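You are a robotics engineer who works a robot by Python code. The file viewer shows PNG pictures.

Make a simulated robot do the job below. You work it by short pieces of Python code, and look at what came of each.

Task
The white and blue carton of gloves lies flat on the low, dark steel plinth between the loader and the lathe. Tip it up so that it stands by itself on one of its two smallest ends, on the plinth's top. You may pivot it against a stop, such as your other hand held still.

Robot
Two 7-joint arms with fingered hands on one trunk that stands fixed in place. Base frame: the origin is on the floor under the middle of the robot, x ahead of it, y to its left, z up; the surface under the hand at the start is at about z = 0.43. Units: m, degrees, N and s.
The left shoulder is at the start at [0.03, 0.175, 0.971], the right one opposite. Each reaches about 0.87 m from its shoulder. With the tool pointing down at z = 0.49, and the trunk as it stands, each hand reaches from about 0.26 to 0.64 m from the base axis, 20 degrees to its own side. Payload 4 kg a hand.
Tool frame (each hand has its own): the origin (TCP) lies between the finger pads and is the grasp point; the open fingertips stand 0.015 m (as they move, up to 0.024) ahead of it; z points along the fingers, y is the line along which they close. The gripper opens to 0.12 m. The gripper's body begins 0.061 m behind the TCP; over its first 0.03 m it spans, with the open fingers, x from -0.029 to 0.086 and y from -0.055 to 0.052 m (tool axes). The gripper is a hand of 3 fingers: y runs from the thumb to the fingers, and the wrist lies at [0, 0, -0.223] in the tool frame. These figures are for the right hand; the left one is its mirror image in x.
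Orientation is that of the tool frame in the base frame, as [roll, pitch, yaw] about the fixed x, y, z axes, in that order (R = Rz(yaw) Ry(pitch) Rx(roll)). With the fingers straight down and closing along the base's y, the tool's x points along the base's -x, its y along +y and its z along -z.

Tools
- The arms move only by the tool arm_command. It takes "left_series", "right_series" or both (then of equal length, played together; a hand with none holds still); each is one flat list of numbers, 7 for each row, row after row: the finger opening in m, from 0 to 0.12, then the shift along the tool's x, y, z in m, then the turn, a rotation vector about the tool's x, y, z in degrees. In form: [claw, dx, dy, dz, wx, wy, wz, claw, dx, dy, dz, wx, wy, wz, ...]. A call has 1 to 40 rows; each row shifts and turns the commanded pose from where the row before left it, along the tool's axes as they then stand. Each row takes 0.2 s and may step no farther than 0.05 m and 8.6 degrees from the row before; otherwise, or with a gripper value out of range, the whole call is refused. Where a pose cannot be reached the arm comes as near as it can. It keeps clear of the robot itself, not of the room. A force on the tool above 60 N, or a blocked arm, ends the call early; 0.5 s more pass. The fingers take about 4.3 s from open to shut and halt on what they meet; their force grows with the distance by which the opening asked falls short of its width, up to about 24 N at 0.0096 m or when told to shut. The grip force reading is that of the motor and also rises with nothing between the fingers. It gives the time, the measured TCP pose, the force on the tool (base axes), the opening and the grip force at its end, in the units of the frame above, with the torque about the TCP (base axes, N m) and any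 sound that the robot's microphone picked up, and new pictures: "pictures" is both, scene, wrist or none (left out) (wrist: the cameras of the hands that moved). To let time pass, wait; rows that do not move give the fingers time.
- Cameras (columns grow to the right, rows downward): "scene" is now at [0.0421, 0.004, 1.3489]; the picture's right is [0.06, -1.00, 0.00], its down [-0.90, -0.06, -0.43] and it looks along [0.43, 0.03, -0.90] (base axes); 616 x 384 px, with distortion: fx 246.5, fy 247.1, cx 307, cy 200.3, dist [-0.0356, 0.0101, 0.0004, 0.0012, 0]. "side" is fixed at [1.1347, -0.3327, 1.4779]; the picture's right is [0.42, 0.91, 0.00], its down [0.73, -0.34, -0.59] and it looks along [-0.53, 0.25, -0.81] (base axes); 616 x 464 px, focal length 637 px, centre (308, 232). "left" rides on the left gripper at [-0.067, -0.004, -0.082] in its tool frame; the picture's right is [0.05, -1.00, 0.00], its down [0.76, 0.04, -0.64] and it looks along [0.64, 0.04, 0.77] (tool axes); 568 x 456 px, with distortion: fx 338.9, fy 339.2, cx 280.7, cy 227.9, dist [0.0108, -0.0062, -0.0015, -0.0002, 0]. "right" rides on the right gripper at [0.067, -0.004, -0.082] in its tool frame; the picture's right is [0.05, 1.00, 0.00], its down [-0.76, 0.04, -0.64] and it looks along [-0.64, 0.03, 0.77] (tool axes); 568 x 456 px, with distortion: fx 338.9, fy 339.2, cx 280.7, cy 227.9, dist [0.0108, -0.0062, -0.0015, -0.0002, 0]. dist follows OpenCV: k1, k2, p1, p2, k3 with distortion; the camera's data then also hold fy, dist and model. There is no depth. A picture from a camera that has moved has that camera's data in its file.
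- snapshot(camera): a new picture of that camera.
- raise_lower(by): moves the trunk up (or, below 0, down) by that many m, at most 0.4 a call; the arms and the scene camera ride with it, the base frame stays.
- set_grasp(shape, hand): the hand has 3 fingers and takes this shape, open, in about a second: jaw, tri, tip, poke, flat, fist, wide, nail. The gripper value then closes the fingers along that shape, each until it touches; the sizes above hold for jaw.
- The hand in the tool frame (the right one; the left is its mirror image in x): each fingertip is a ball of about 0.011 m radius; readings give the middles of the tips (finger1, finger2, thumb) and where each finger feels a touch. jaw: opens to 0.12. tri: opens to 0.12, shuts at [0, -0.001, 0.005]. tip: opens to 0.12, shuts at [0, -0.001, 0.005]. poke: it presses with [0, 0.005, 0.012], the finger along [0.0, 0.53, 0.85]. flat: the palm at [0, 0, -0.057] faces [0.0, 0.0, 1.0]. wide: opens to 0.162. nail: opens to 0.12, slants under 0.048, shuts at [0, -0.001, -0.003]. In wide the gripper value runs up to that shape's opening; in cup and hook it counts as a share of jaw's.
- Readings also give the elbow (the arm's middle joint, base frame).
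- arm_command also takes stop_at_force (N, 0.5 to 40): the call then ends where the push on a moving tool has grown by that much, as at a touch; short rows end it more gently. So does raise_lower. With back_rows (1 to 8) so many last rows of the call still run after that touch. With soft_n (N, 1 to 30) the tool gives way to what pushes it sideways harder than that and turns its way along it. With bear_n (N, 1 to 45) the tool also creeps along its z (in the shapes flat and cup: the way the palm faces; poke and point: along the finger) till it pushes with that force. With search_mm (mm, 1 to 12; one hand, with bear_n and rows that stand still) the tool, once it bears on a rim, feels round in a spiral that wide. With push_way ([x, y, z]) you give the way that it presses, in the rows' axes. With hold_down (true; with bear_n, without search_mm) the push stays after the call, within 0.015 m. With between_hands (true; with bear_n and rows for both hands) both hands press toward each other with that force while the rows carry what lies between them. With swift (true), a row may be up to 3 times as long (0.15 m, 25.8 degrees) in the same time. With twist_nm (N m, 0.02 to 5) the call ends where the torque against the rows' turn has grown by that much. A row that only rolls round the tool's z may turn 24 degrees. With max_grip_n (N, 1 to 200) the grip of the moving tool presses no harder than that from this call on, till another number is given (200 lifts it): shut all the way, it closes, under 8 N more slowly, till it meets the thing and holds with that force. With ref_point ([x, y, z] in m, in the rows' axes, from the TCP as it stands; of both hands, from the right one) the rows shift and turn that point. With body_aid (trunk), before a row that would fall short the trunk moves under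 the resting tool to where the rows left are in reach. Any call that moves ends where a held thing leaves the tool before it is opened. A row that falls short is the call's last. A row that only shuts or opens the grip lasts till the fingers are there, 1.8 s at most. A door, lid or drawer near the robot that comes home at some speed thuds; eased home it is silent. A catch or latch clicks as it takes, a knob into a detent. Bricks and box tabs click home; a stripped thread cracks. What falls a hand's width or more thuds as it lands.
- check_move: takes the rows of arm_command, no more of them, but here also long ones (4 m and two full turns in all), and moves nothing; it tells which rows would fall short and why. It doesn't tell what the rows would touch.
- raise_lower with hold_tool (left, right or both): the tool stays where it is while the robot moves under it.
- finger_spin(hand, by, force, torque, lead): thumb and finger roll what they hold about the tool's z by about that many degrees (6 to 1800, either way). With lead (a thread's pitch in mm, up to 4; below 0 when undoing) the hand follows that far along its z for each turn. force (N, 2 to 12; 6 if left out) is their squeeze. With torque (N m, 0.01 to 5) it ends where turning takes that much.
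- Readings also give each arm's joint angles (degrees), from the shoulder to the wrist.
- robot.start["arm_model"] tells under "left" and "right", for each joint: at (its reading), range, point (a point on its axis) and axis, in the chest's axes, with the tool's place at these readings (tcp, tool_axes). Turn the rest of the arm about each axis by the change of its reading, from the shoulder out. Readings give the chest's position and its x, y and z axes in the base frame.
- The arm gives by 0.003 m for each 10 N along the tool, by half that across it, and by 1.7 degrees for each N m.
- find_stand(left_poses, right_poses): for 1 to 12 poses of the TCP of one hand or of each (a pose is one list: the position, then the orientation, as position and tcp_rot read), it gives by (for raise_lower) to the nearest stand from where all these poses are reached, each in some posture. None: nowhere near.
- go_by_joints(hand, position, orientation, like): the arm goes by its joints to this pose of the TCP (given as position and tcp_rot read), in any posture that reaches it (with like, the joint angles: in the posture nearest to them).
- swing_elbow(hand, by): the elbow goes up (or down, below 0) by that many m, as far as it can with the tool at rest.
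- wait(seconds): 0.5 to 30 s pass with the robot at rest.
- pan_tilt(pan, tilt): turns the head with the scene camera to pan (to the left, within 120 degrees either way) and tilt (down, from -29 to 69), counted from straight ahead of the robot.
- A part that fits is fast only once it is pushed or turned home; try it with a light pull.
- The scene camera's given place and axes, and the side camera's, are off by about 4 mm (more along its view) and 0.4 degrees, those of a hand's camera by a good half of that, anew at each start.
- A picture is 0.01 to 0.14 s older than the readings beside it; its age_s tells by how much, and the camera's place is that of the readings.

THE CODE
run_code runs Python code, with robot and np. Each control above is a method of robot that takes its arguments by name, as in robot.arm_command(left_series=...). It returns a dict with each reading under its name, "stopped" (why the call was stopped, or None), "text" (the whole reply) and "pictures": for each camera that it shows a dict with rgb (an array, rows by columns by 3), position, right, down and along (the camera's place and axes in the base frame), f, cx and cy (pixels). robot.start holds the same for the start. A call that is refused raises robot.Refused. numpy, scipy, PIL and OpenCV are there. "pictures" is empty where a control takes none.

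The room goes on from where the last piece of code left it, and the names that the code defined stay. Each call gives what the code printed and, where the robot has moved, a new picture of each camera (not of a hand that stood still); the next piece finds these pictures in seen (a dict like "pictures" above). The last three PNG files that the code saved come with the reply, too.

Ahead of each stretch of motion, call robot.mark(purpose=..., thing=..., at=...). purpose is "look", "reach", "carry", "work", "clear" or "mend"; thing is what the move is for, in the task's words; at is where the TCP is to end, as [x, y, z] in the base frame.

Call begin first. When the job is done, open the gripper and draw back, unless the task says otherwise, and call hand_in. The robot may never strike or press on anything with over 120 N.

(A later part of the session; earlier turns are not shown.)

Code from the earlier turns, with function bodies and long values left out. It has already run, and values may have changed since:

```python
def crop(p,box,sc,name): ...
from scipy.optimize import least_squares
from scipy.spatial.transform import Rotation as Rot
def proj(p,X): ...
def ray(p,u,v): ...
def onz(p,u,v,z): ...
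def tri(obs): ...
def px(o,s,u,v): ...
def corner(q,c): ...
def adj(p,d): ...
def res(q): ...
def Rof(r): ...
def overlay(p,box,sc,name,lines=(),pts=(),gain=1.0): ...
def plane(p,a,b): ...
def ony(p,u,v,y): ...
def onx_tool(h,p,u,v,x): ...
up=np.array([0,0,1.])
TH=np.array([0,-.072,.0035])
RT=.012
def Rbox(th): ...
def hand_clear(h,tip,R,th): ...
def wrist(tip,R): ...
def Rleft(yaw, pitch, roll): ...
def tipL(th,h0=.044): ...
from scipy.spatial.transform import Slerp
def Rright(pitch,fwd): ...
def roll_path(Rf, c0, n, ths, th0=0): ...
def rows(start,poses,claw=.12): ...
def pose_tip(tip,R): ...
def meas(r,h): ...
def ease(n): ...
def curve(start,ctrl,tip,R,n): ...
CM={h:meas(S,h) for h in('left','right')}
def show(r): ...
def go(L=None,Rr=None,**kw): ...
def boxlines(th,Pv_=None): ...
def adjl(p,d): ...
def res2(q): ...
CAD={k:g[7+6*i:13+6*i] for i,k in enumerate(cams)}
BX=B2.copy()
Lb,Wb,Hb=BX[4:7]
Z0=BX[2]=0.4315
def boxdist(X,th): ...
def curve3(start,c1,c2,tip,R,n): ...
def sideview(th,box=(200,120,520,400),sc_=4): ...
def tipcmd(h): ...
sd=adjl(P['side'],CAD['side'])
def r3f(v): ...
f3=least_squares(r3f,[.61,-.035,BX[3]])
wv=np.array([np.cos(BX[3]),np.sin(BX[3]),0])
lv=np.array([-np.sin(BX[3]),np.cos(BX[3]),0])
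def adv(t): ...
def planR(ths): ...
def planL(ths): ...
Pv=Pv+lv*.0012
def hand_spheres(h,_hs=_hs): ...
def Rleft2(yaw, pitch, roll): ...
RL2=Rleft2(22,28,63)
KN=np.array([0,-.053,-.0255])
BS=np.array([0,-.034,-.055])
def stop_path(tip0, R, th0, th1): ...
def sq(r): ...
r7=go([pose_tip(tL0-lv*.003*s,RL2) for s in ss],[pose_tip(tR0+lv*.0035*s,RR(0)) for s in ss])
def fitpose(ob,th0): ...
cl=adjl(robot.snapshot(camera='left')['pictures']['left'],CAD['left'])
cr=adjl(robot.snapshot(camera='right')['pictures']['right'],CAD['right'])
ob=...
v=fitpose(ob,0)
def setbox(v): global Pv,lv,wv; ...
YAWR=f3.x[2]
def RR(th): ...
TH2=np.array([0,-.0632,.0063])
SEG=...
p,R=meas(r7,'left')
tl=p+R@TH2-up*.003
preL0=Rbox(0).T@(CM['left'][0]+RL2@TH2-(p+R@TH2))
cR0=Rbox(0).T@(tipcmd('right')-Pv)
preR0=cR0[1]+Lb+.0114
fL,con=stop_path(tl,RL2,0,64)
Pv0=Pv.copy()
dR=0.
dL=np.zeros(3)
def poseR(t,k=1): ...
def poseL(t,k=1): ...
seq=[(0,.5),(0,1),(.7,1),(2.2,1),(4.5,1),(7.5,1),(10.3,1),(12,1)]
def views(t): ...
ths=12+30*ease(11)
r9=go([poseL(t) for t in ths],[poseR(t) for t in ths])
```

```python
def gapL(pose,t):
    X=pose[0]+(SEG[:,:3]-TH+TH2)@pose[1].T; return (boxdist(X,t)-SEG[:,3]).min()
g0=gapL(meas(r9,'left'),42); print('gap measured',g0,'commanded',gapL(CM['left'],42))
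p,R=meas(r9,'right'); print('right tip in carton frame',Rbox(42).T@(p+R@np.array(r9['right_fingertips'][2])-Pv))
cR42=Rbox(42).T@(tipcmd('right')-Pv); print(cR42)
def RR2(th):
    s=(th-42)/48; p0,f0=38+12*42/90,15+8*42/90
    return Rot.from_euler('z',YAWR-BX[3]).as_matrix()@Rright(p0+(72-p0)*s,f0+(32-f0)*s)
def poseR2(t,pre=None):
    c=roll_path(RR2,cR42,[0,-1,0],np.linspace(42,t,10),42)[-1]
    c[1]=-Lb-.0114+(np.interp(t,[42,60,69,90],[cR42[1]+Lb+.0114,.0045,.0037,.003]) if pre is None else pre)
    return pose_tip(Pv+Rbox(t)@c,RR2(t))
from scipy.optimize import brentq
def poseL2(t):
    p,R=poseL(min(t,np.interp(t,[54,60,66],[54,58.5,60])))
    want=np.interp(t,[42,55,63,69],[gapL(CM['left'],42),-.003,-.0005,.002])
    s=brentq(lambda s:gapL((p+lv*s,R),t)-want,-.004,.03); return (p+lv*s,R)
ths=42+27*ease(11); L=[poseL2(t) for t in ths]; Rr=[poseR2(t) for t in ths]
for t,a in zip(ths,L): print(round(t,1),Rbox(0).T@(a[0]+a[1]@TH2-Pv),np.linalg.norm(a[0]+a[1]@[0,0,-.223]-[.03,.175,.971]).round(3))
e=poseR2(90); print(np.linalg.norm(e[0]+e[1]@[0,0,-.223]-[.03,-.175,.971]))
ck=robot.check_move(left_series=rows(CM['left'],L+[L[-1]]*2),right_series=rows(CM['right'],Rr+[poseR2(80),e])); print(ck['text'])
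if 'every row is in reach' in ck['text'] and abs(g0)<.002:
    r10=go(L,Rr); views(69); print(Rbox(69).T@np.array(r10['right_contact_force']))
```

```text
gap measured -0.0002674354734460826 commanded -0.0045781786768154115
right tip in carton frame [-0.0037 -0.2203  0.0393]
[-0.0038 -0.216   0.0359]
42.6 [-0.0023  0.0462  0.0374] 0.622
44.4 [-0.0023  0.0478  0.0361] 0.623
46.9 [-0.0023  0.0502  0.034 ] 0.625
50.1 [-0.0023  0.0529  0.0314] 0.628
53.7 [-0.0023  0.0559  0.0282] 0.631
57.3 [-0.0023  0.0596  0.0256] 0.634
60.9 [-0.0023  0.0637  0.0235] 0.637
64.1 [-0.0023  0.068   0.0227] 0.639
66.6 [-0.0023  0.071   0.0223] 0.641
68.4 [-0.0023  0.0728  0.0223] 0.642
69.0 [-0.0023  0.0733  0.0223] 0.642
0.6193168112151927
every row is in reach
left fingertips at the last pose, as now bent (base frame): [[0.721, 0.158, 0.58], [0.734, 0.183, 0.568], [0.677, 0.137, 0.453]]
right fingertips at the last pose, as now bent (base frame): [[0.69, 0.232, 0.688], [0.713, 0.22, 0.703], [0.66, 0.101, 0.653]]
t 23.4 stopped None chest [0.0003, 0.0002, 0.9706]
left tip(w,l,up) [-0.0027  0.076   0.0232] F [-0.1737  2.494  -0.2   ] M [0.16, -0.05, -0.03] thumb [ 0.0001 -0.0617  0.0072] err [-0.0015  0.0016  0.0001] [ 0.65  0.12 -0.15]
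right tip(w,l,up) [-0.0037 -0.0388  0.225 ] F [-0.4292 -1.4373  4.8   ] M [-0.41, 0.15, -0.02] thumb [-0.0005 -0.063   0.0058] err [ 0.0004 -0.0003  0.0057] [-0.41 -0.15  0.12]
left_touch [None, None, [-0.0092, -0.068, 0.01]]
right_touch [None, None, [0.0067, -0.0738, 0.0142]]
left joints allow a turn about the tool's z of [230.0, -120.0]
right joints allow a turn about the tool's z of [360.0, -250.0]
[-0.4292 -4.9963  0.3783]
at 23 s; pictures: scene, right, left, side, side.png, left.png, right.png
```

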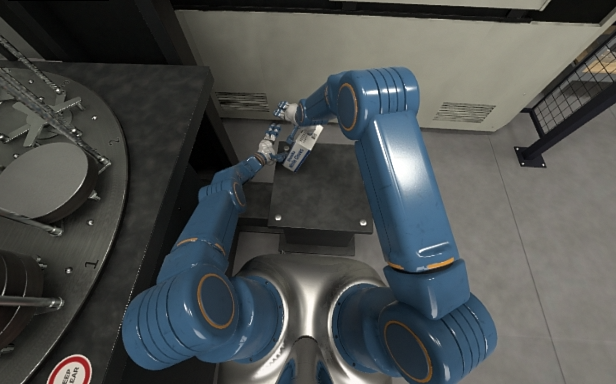

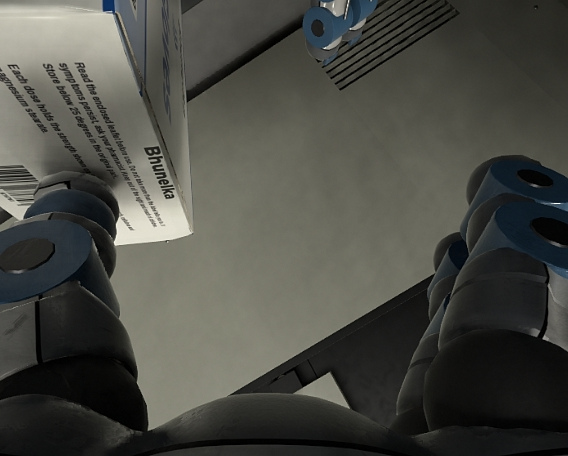

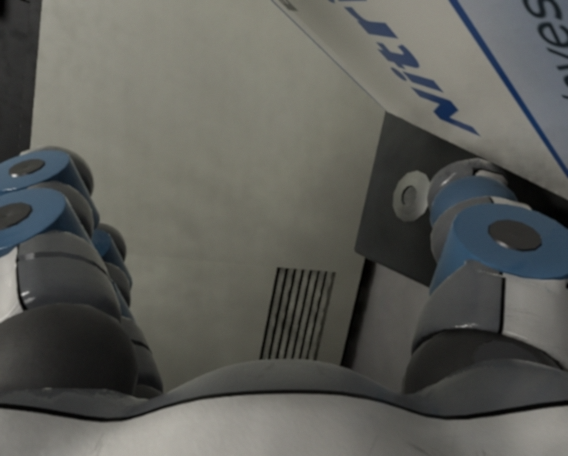

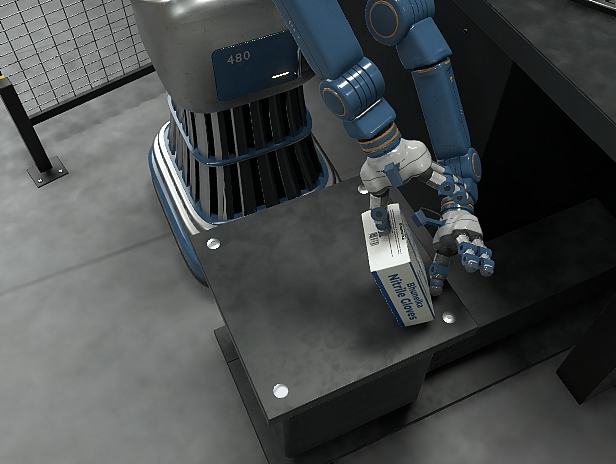

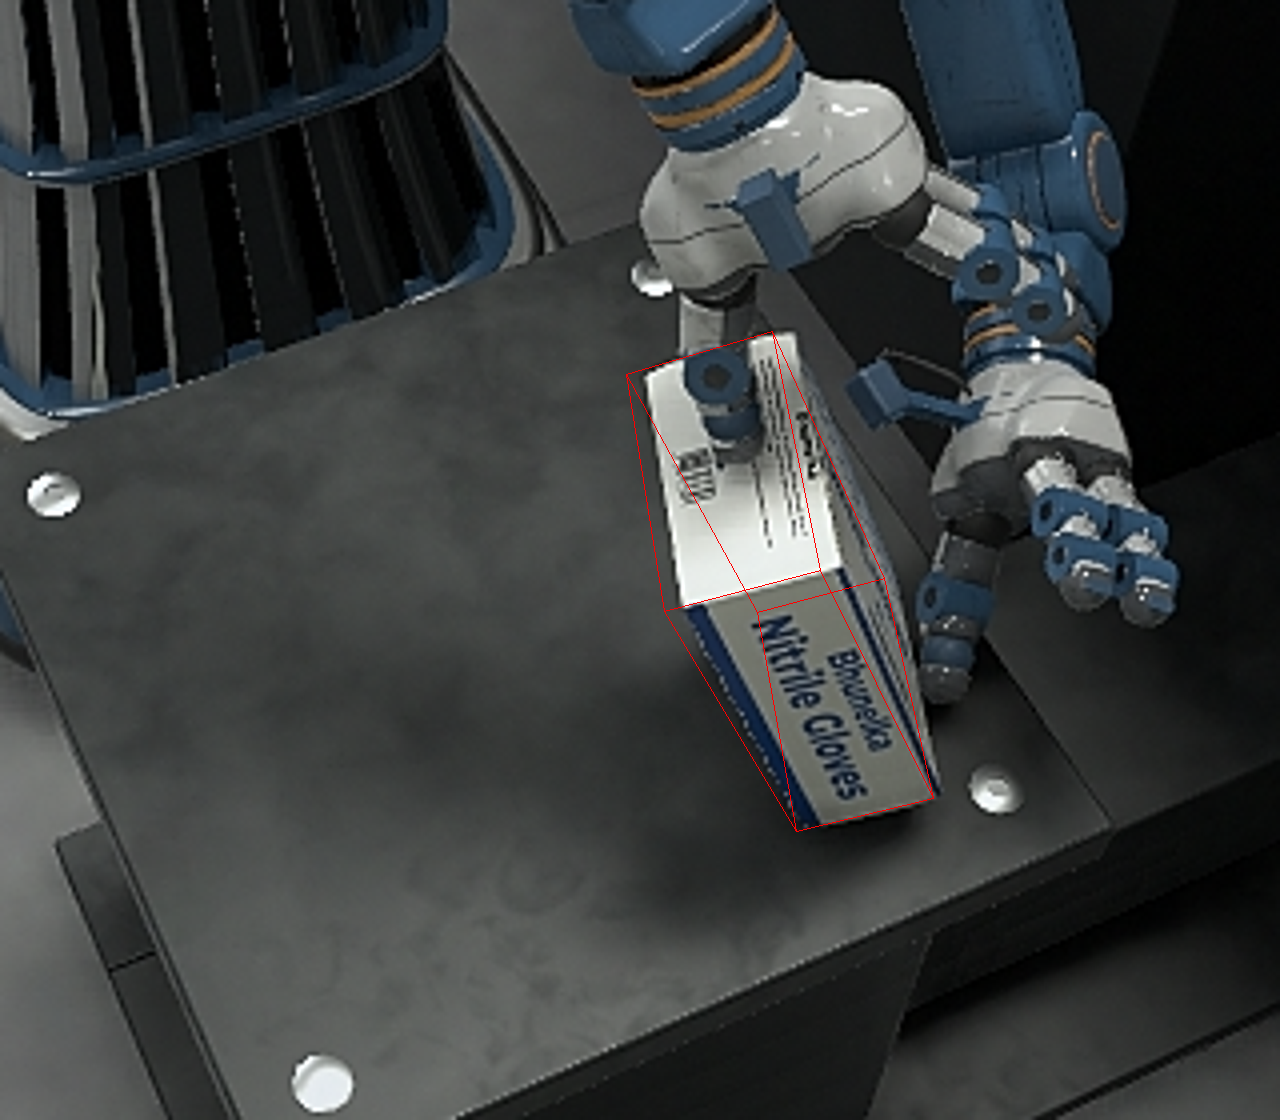

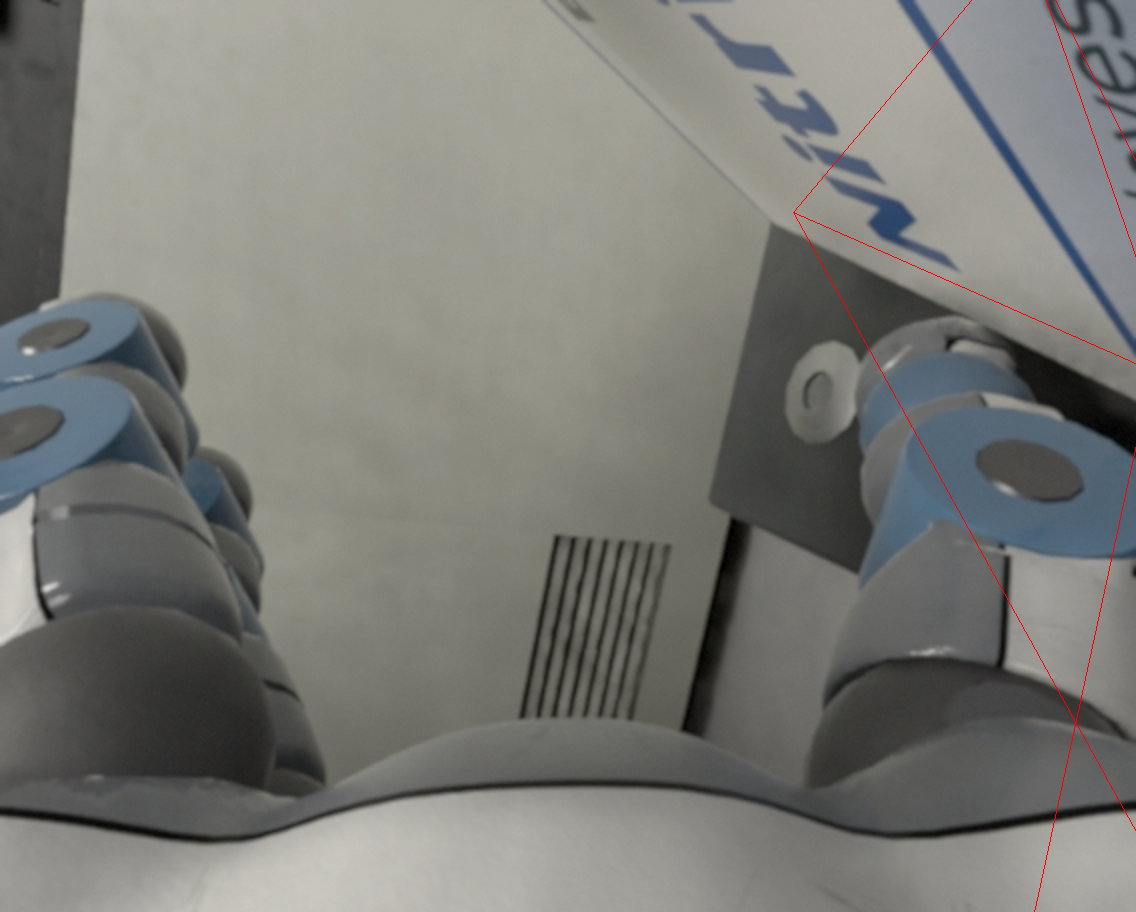

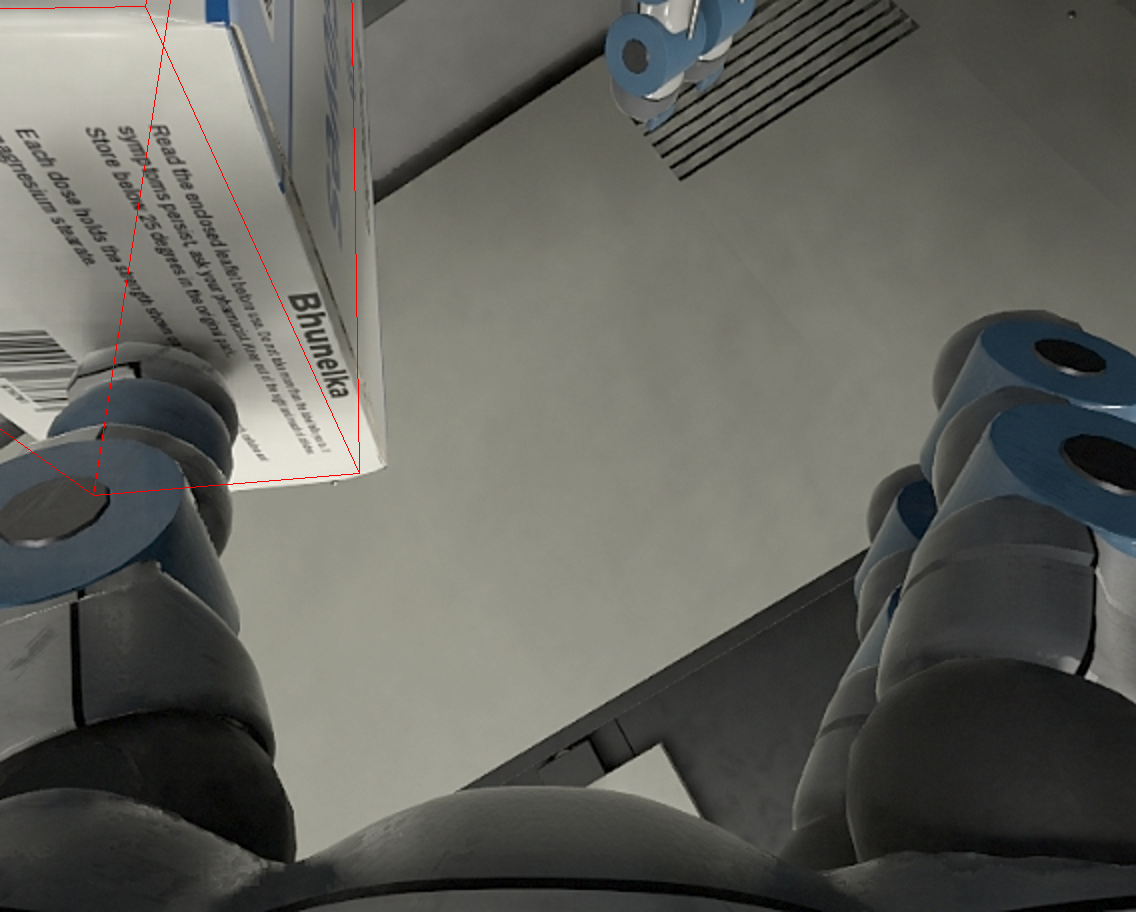

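```python
cl=adjl(seen['left'],CAD['left']); cr=adjl(seen['right'],CAD['right'])
ob=[(sd,c,px((200,120),4,*uv),.6) for c,uv in[((-1,-1,0),(645,371)),((-1,-1,1),(793,331)),((-1,1,1),(839,568)),((-1,1,0),(681,607)),((1,1,1),(943,795)),((1,1,0),(802,829))]]
ob+=[(cl,(1,1,1),px((0,0),2,770,222),3)]+[(cr,c,px((0,0),2,*uv),4) for c,uv in[((-1,-1,1),(228,24)),((-1,1,1),(386,466))]]
v=fitpose(ob,70); print('edge slid',Rbox(0).T@(v[:3]-Pv)); setbox(v); T0=np.degrees(v[4])
TH3=np.array(r10['right_fingertips'][2]); p,R=meas(r10,'right')
cReal=Rbox(T0).T@(p+R@TH3-Pv); offR=CM['right'][0]+CM['right'][1]@TH3-(p+R@TH3); print(cReal,Rbox(0).T@offR)
slr=Slerp([0,1],Rot.from_matrix([CM['right'][1],RR2(90)]))
RR3=lambda t:slr(np.clip((t-T0)/(90-T0),0,1)).as_matrix()
def poseR3(t):
    c=roll_path(RR3,cReal,[0,-1,0],np.linspace(T0,t,8),T0)[-1]; s=(t-T0)/(90-T0)
    tip=Pv+Rbox(t)@c+offR*(1-s)+s*(-up*.005-lv*.001)
    return (tip-RR3(t)@TH3,RR3(t))
ths=T0+(90-T0)*ease(12); Rr=[poseR3(t) for t in ths]
p0=CM['left'][0]
dl=[.0003,.001,.002,.0035,.006,.009,.013,.018,.023,.028,.031,.032]; dw=[0,-.0005,-.001,-.002,-.004,-.009,-.018,-.030,-.044,-.056,-.065,-.068]; du=[0,0,0,0,0,.001,.004,.009,.015,.021,.026,.028]
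L=[(p0+lv*a+wv*b+up*c,RL2) for a,b,c in zip(dl,dw,du)]
for t,a,b in zip(ths,L,Rr):
    sl_,sr_=hand_spheres('left'),hand_spheres('right'); XL=a[0]+sl_[:,:3]@a[1].T; XR=b[0]+sr_[:,:3]@b[1].T
    hh=(np.linalg.norm(XL[:,None]-XR[None],axis=2)-sl_[:,3,None]-sr_[None,:,3]).min()
    print(round(t,1),'thumb gap %.4f'%gapL(a,t),np.round(hand_clear('left',a[0]+RL2@TH,RL2,t),3),'hands %.3f'%hh,Rbox(0).T@(b[0]+b[1]@TH3-Pv),np.linalg.norm(b[0]+b[1]@[0,0,-.223]-[.03,-.175,.971]).round(3))
print('foot',[np.round(Pv+wv*a*Wb/2+lv*b*Hb,3) for a in(-1,1) for b in(0,1)],'bolt gap',boxdist(np.array([.7304,.1389,Z0+.002]),90)-.013)
print(robot.check_move(left_series=rows(CM['left'],L),right_series=rows(CM['right'],Rr))['text'])
```

```text
P [0.6568 0.0686 0.4343] yaw,tilt,roll [-19.8683  69.8761   0.7019] res [-0.4 -0.9 -0.8 -1.2 -0.   0.1 -0.   0.5 -0.5  1.4  1.2  0.3  1.3  0.6  0.5  0.   0.3  1. ]
edge slid [0.0006 0.0035 0.0028]
[-0.0045 -0.2258  0.0377] [-0.0006  0.0005 -0.0061]
70.3 thumb gap -0.0017 [0.012 0.04  0.325] hands 0.120 [-0.0052 -0.0403  0.2192] 0.544
71.4 thumb gap -0.0012 [0.012 0.04  0.326] hands 0.119 [-0.0052 -0.0361  0.22  ] 0.547
73.0 thumb gap -0.0004 [0.011 0.04  0.327] hands 0.117 [-0.0053 -0.0298  0.221 ] 0.553
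75.1 thumb gap 0.0010 [0.01  0.04  0.329] hands 0.114 [-0.0053 -0.0219  0.222 ] 0.559
77.4 thumb gap 0.0033 [0.01  0.04  0.332] hands 0.111 [-0.0054 -0.0129  0.2228] 0.568
79.9 thumb gap 0.0061 [0.014 0.041 0.336] hands 0.106 [-0.0055 -0.0034  0.2232] 0.577
82.4 thumb gap 0.0100 [0.022 0.044 0.343] hands 0.098 [-0.0056  0.0062  0.2233] 0.586
84.8 thumb gap 0.0147 [0.034 0.049 0.352] hands 0.088 [-0.0056  0.0152  0.2229] 0.596
86.9 thumb gap 0.0192 [0.047 0.055 0.361] hands 0.077 [-0.0057  0.0231  0.2223] 0.604
88.5 thumb gap 0.0234 [0.058 0.061 0.37 ] hands 0.068 [-0.0057  0.0294  0.2216] 0.611
89.6 thumb gap 0.0265 [0.061 0.066 0.376] hands 0.063 [-0.0058  0.0336  0.221 ] 0.616
90.0 thumb gap 0.0279 [0.061 0.068 0.378] hands 0.061 [-0.0058  0.0351  0.2208] 0.617
foot [array([0.601, 0.089, 0.432]), array([0.623, 0.149, 0.432]), array([0.713, 0.049, 0.432]), array([0.734, 0.108, 0.432])] bolt gap [0.0145]
every row is in reach
left fingertips at the last pose, as now bent (base frame): [[0.668, 0.212, 0.608], [0.681, 0.236, 0.596], [0.626, 0.19, 0.483]]
right fingertips at the last pose, as now bent (base frame): [[0.689, 0.23, 0.688], [0.712, 0.218, 0.703], [0.662, 0.104, 0.654]]
at 23 s; pictures: scene, side
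```

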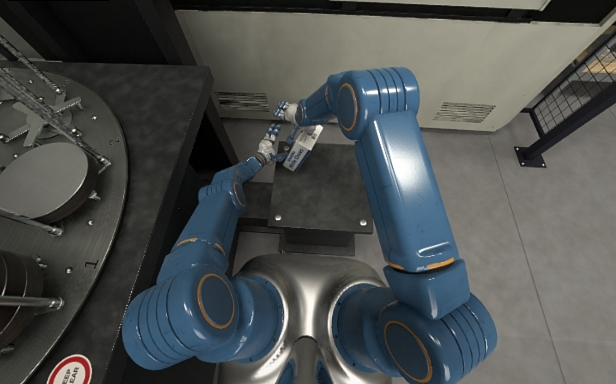

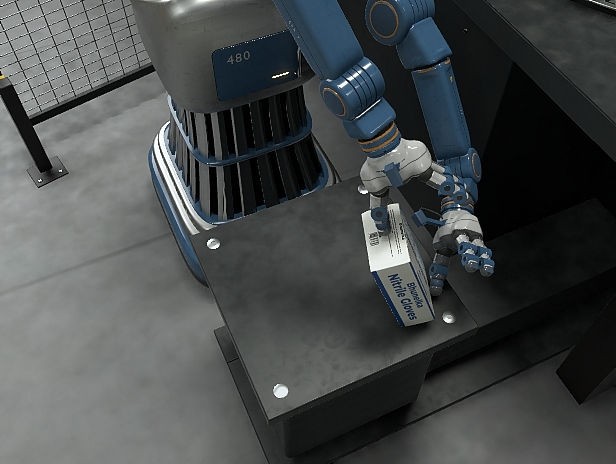

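```python
print(r10['left_elbow'],r10['right_elbow'])
dl=[.0003,.001,.002,.0035,.006,.009,.012,.0145,.0165,.018,.019,.0195]
L=[(p0+lv*a+wv*b*.75+up*c,RL2) for a,b,c in zip(dl,dw,du)]
print([round(gapL(a,t),4) for a,t in zip(L,ths)],[round(hand_clear('left',a[0]+RL2@TH,RL2,t)[0],3) for a,t in zip(L,ths)])
robot.mark(purpose='work',thing='carton of gloves',at=[float(x) for x in Rr[-1][0]])
r11=go(L,Rr); views(90); print(r11['left_elbow'],r11['right_elbow'])
```

```text
[0.2962, 0.2358, 0.7782] [0.33, -0.0827, 1.0844]
[np.float64(-0.0017), np.float64(-0.0012), np.float64(-0.0004), np.float64(0.001), np.float64(0.0033), np.float64(0.0061), np.float64(0.009), np.float64(0.0113), np.float64(0.0127), np.float64(0.0134), np.float64(0.0136), np.float64(0.0138)] [np.float64(0.012), np.float64(0.012), np.float64(0.011), np.float64(0.01), np.float64(0.01), np.float64(0.012), np.float64(0.017), np.float64(0.026), np.float64(0.035), np.float64(0.042), np.float64(0.045), np.float64(0.047)]
t 26.3 stopped None chest [0.0003, 0.0002, 0.9706]
left tip(w,l,up) [-0.0612  0.0886  0.0425] F [-0.1462 -0.4781 -0.5   ] M [-0.02, 0.04, 0.02] thumb [-0.0001 -0.0725  0.0026] err [-0.0017  0.0021 -0.0003] [-0.07  0.02  0.13]
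right tip(w,l,up) [-0.0068  0.034   0.2255] F [0.3161 0.0079 6.6   ] M [-0.38, 0.08, 0.06] thumb [ 0.0009 -0.0646  0.0064] err [-0.0006  0.0001  0.0062] [-0.19 -0.31  0.23]
right_touch [None, None, [0.0072, -0.076, 0.0141]]
left joints allow a turn about the tool's z of [240.0, -130.0]
right joints allow a turn about the tool's z of [230.0, -170.0]
[0.3226, 0.2924, 0.8589] [0.293, 0.0284, 0.9989]
at 26 s; pictures: scene, right, left, side, side.png, left.png, right.png
```

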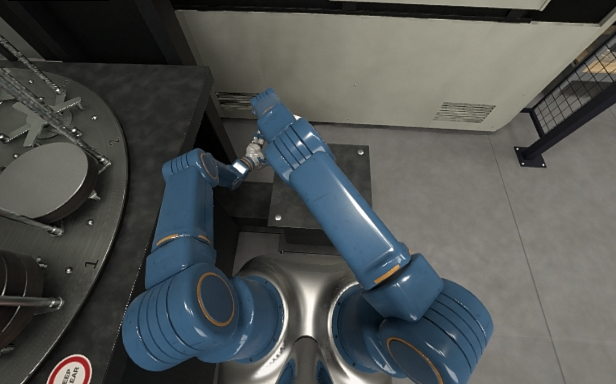

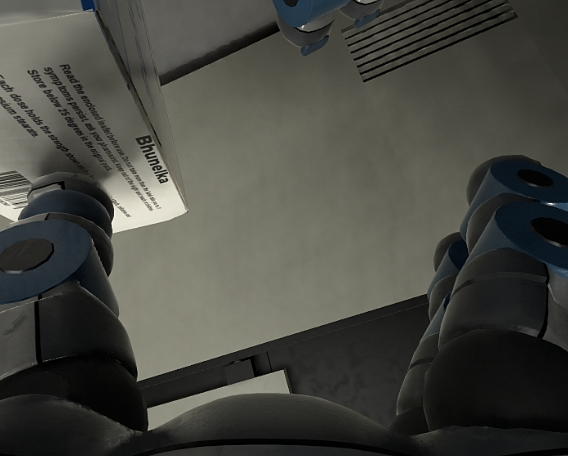

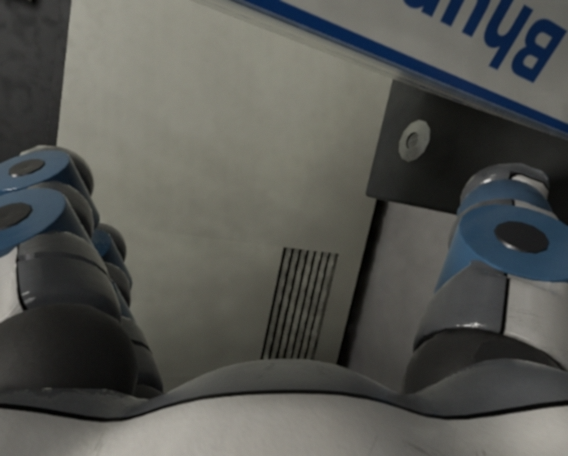

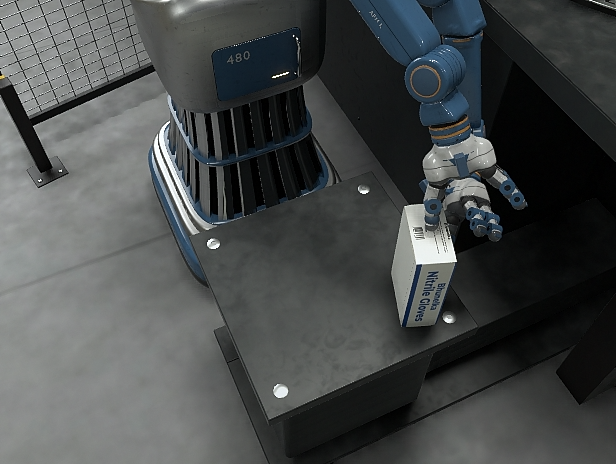

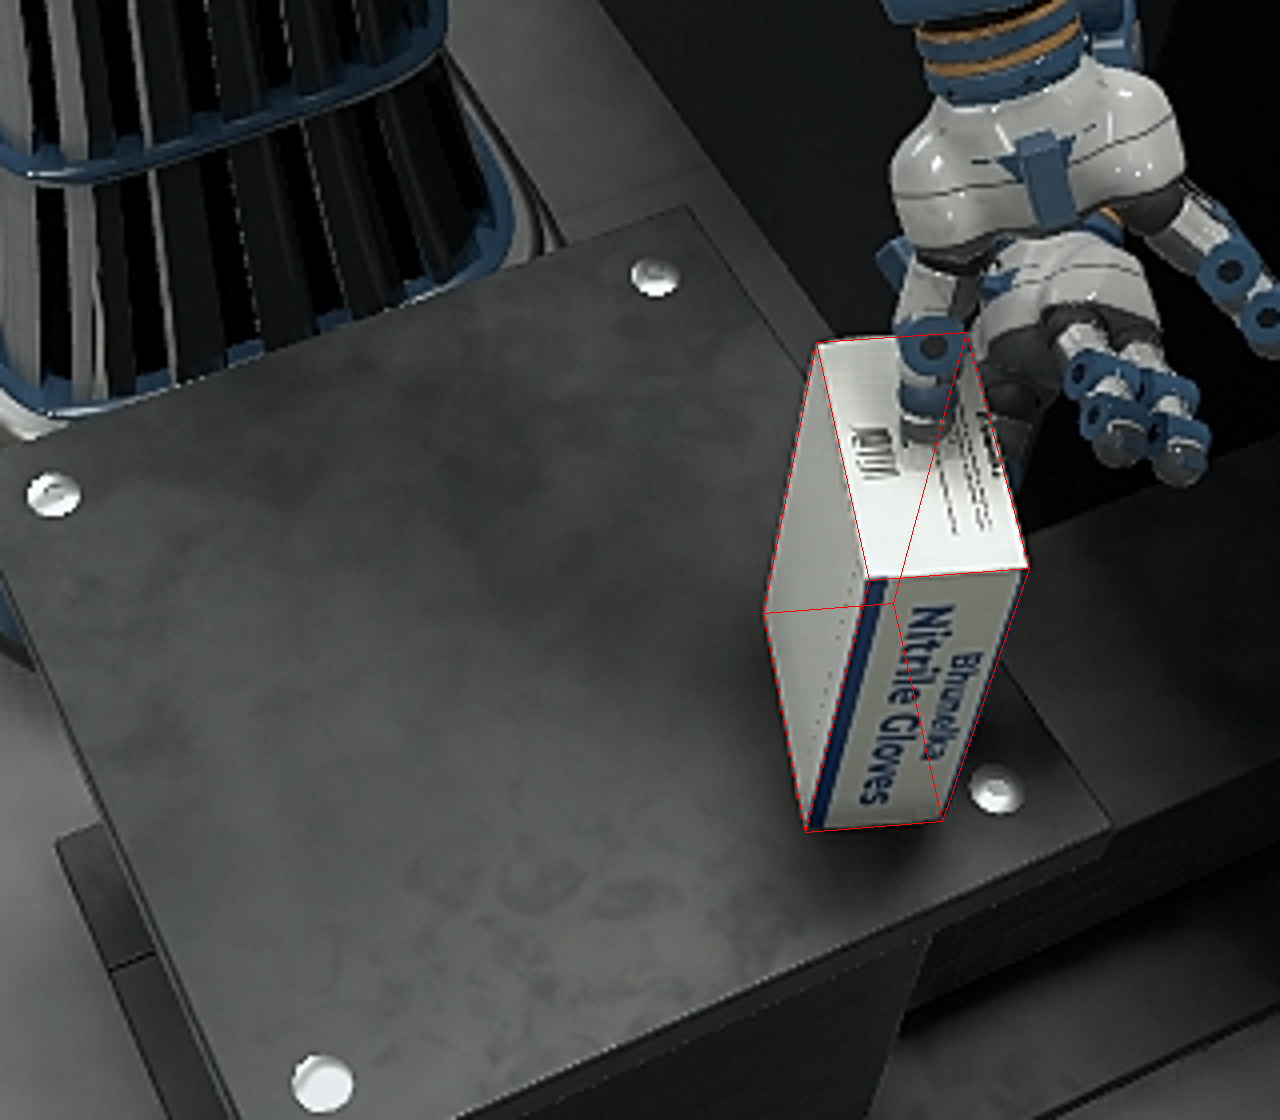

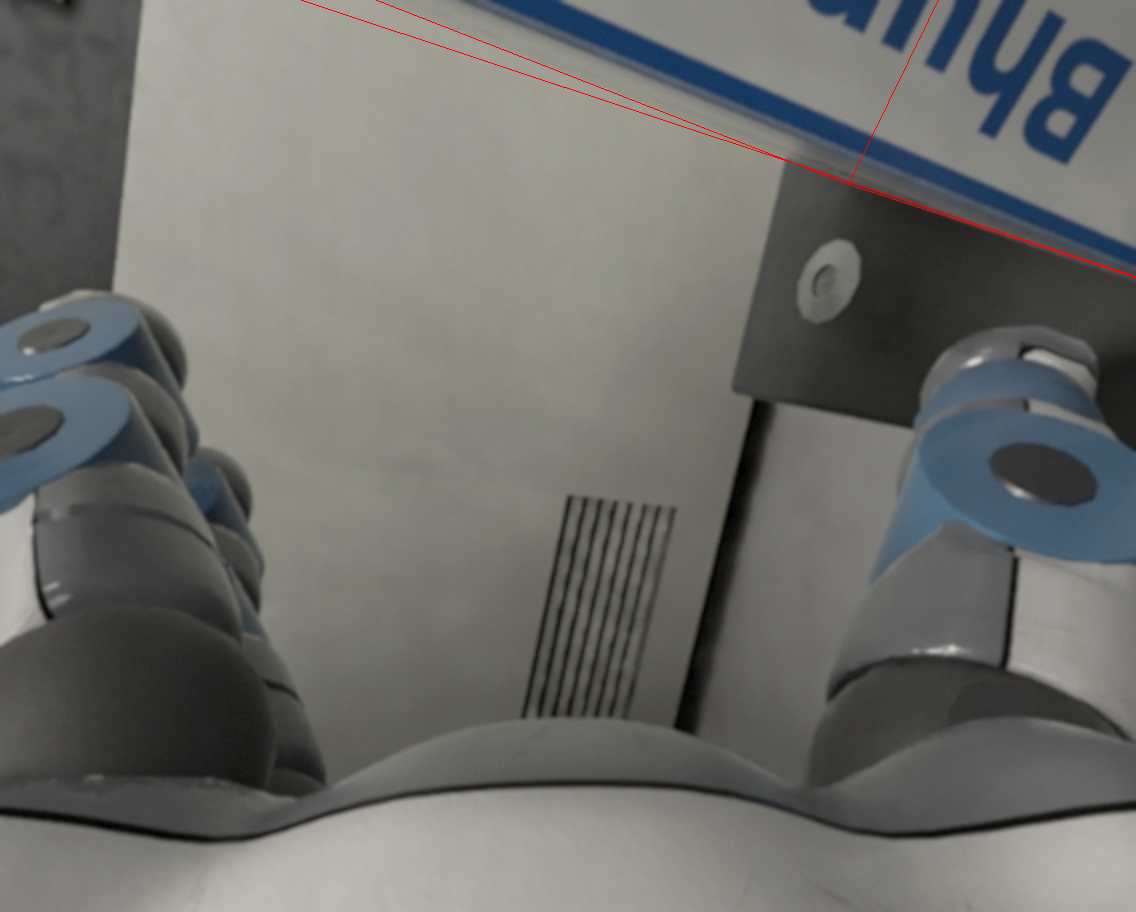

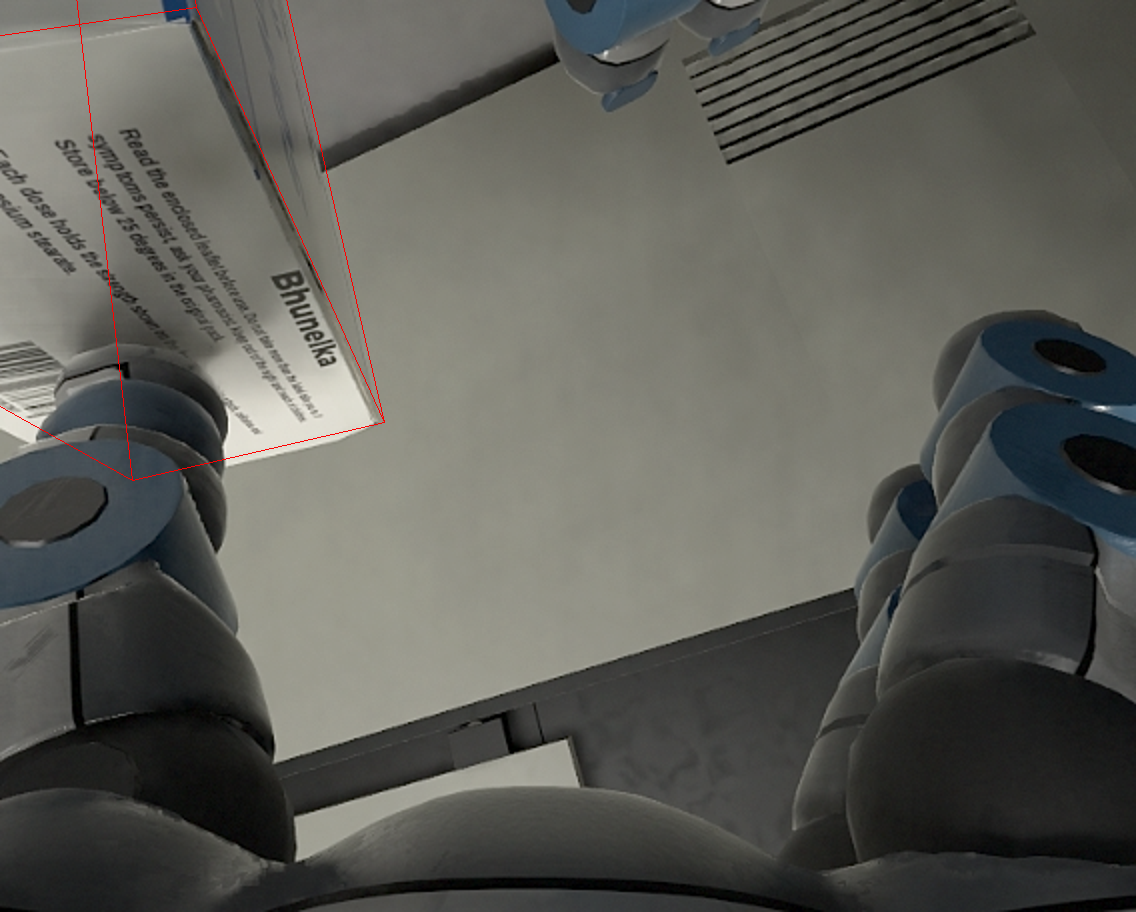

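```python
pR,RRc=CM['right']; pL=CM['left'][0]
Rend=Rright(75,15); sr=Slerp([0,1],Rot.from_matrix([RRc,Rend]))
Rr=[(pR+up*z,RRc) for z in(.002,.005,.009,.016)]
a=pR+up*.016; e=np.array([.50,-.08,.77]); c=a+up*.10+np.array([-.02,-.01,0])
ss=[.06,.15,.27,.41,.55,.69,.81,.91,.97,1]
Rr+=[((1-s)**2*a+2*s*(1-s)*c+s*s*e,sr(s).as_matrix()) for s in ss]
eL=pL+np.array([-.10,-.005,.08]); cL=pL+np.array([-.06,.015,.02])
L=[((1-s)**2*pL+2*s*(1-s)*cL+s*s*eL,RL2) for s in ease(14)]
ok=True
for a,b in zip(L,Rr):
    sl_,sr_=hand_spheres('left'),hand_spheres('right'); XL=a[0]+sl_[:,:3]@a[1].T; XR=b[0]+sr_[:,:3]@b[1].T
    hh=(np.linalg.norm(XL[:,None]-XR[None],axis=2)-sl_[:,3,None]-sr_[None,:,3]).min()
    cs=[gapL(a,90),hand_clear('left',a[0]+RL2@TH,RL2,90)[0],hand_clear('right',b[0]+b[1]@TH,b[1],90)[0],hh]; print(np.round(cs,3)); ok&=min(cs)>.01
ck=robot.check_move(left_series=rows(CM['left'],L),right_series=rows(CM['right'],Rr)); print(ck['text'])
if ok and 'every row is in reach' in ck['text']:
    robot.mark(purpose='clear',thing='carton of gloves',at=[float(x) for x in e])
    r12=go(L,Rr); sideview(90); print(r12['left_elbow'],r12['right_elbow'])
```

```text
[0.014 0.048 0.049 0.066]
[0.013 0.048 0.052 0.067]
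[0.013 0.047 0.056 0.069]
[0.016 0.045 0.063 0.074]
[0.022 0.043 0.075 0.081]
[0.029 0.04  0.092 0.088]
[0.038 0.038 0.111 0.095]
[0.046 0.038 0.118 0.099]
[0.054 0.04  0.121 0.104]
[0.061 0.045 0.128 0.118]
[0.067 0.051 0.135 0.141]
[0.071 0.056 0.152 0.17 ]
[0.074 0.06  0.169 0.182]
[0.075 0.061 0.179 0.188]
every row is in reach
left fingertips at the last pose, as now bent (base frame): [[0.58, 0.189, 0.688], [0.593, 0.214, 0.676], [0.53, 0.167, 0.555]]
right fingertips at the last pose, as now bent (base frame): [[0.511, -0.01, 0.781], [0.537, -0.022, 0.789], [0.48, -0.139, 0.749]]
Traceback (most recent call last):
  File "code25", line 18, in <module>
    r12=go(L,Rr); sideview(90); print(r12['left_elbow'],r12['right_elbow'])
  File "code7", line 13, in go
    r=robot.arm_command(**a,**kw)
Refused: row 10 steps farther than a row can; nothing moved
at 26 s; pictures: scene, side
```

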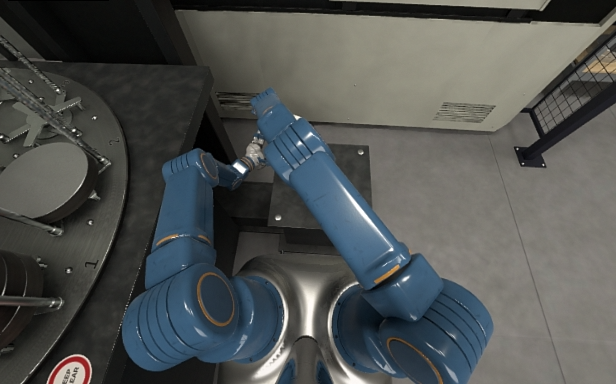

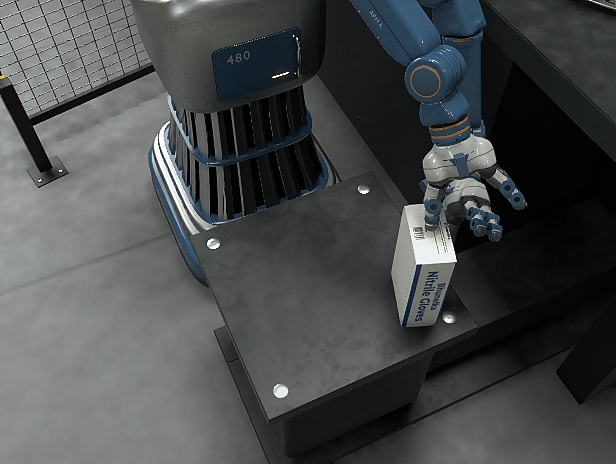

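```python
Rr=[(pR+up*z,RRc) for z in(.002,.005,.009,.016)]
a=pR+up*.016; c=a+up*.10+np.array([-.02,-.01,0])
ss=[.06,.15,.26,.38,.50,.61,.71,.80,.88,.94,.98,1]
Rr+=[((1-s)**2*a+2*s*(1-s)*c+s*s*e,sr(s).as_matrix()) for s in ss]
eL=pL+np.array([-.12,-.002,.085]); cL=pL+np.array([-.06,.02,.02])
L=[((1-s)**2*pL+2*s*(1-s)*cL+s*s*eL,RL2) for s in ease(16)]
ck=robot.check_move(left_series=rows(CM['left'],L),right_series=rows(CM['right'],Rr)); print(ck['text'])
if 'every row is in reach' in ck['text']:
    robot.mark(purpose='clear',thing='carton of gloves',at=[float(x) for x in e])
    r12=go(L,Rr); sideview(90); print(r12['left_elbow'],r12['right_elbow'])
```

```text
every row is in reach
left fingertips at the last pose, as now bent (base frame): [[0.56, 0.192, 0.693], [0.573, 0.216, 0.681], [0.51, 0.17, 0.56]]
right fingertips at the last pose, as now bent (base frame): [[0.51, -0.01, 0.781], [0.537, -0.022, 0.789], [0.48, -0.138, 0.749]]
t 30.0 stopped None chest [0.0006, 0.0001, 0.9705]
left tip(w,l,up) [-0.1721  0.0455  0.1275] F [-0.0419  0.4102  0.3   ] M [-0.07, -0.01, -0.02] thumb [-0.0001 -0.0725  0.0026] err [-0.0004  0.0016 -0.0003] [-0.07  0.02  0.13]
right tip(w,l,up) [-0.0962 -0.2638  0.3179] F [-0.2821 -0.102   0.8   ] M [0.01, -0.01, 0.01] thumb [-0.0004 -0.0728  0.0027] err [-0.0002 -0.001   0.0005] [-0.12 -0.21 -0.19]
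left joints allow a turn about the tool's z of [240.0, -170.0]
right joints allow a turn about the tool's z of [300.0, -170.0]
[0.3163, 0.347, 0.974] [0.2485, -0.1665, 1.228]
at 30 s; pictures: scene, right, left, side, side.png
```

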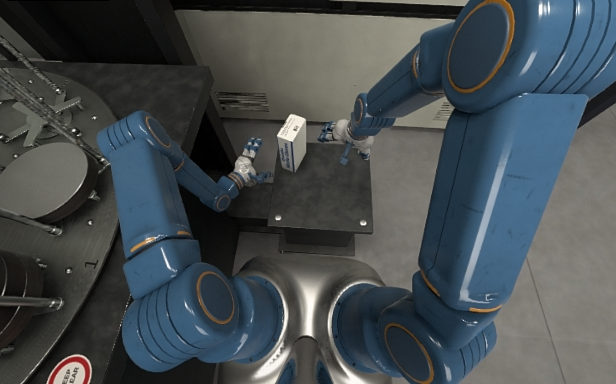

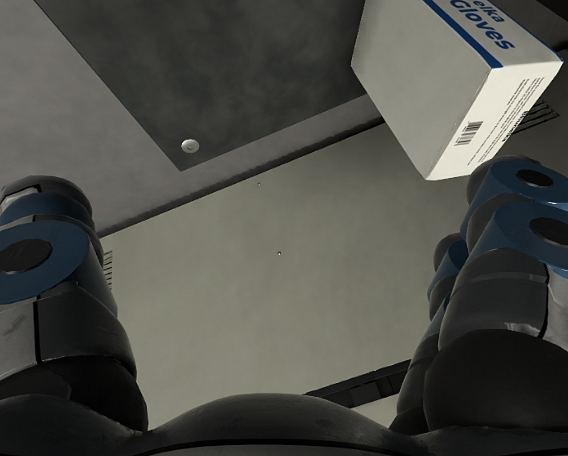

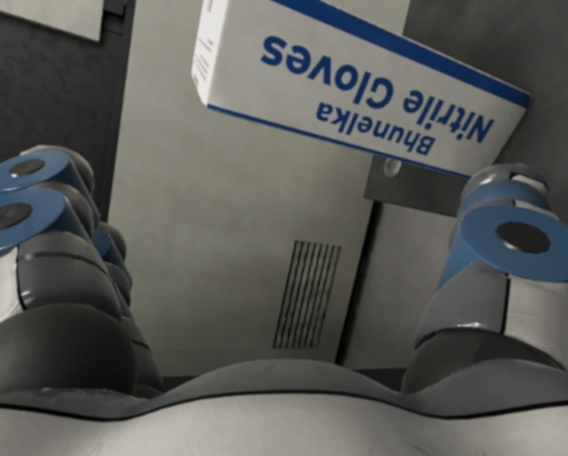

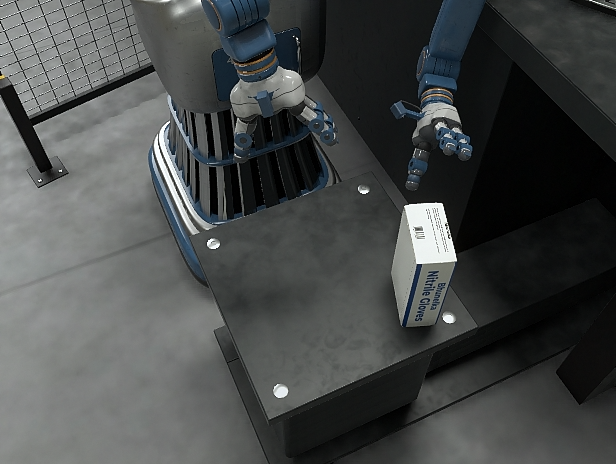

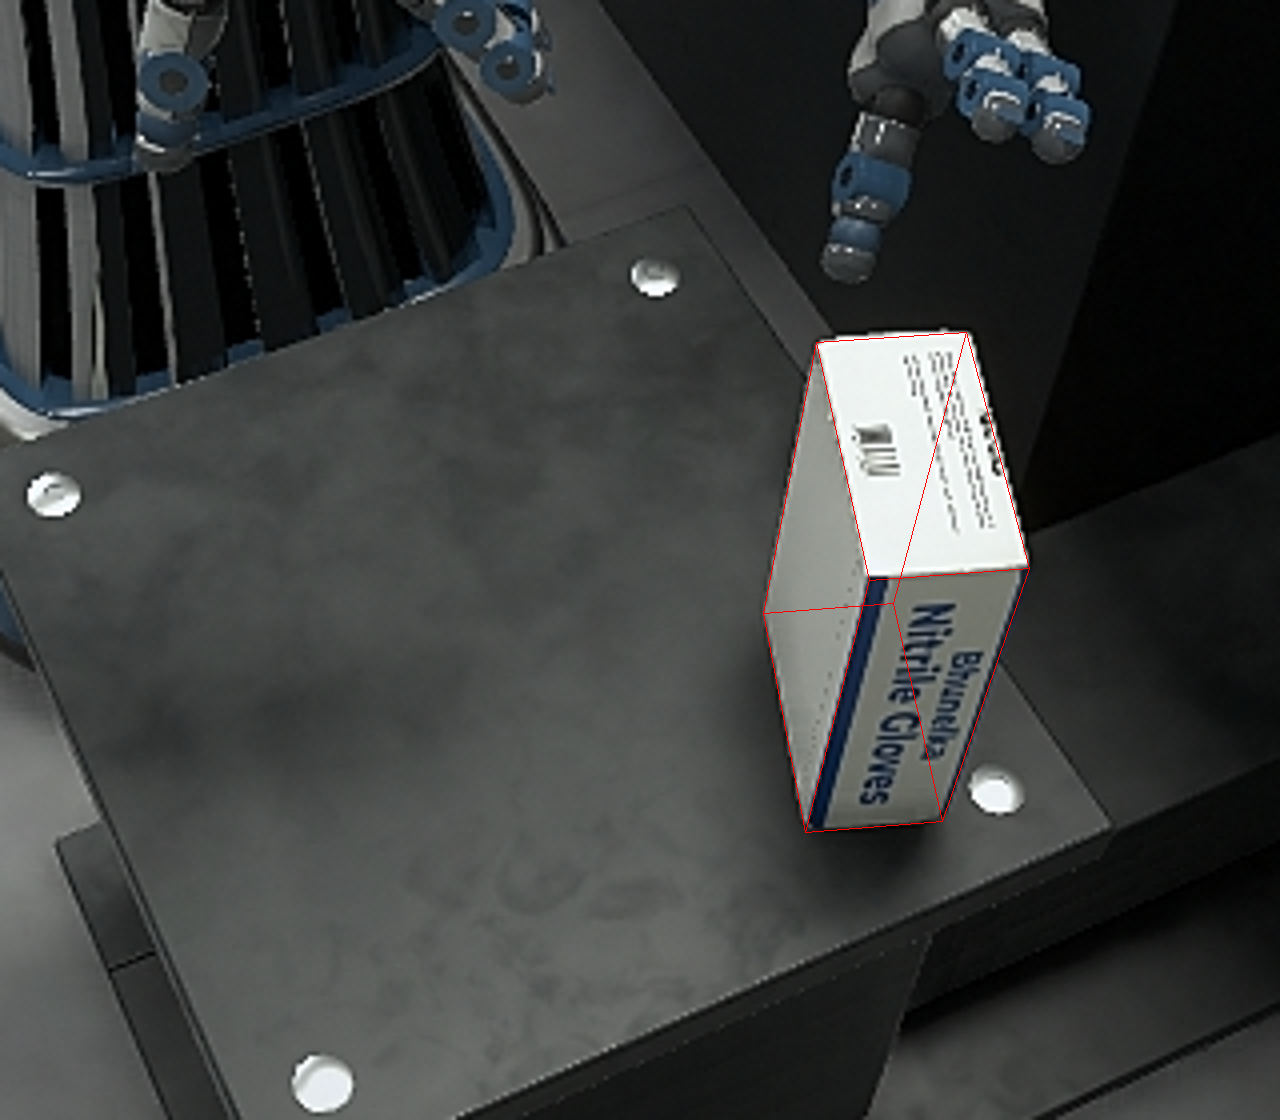

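Request:
hand_in()

```text
Handed in.
```

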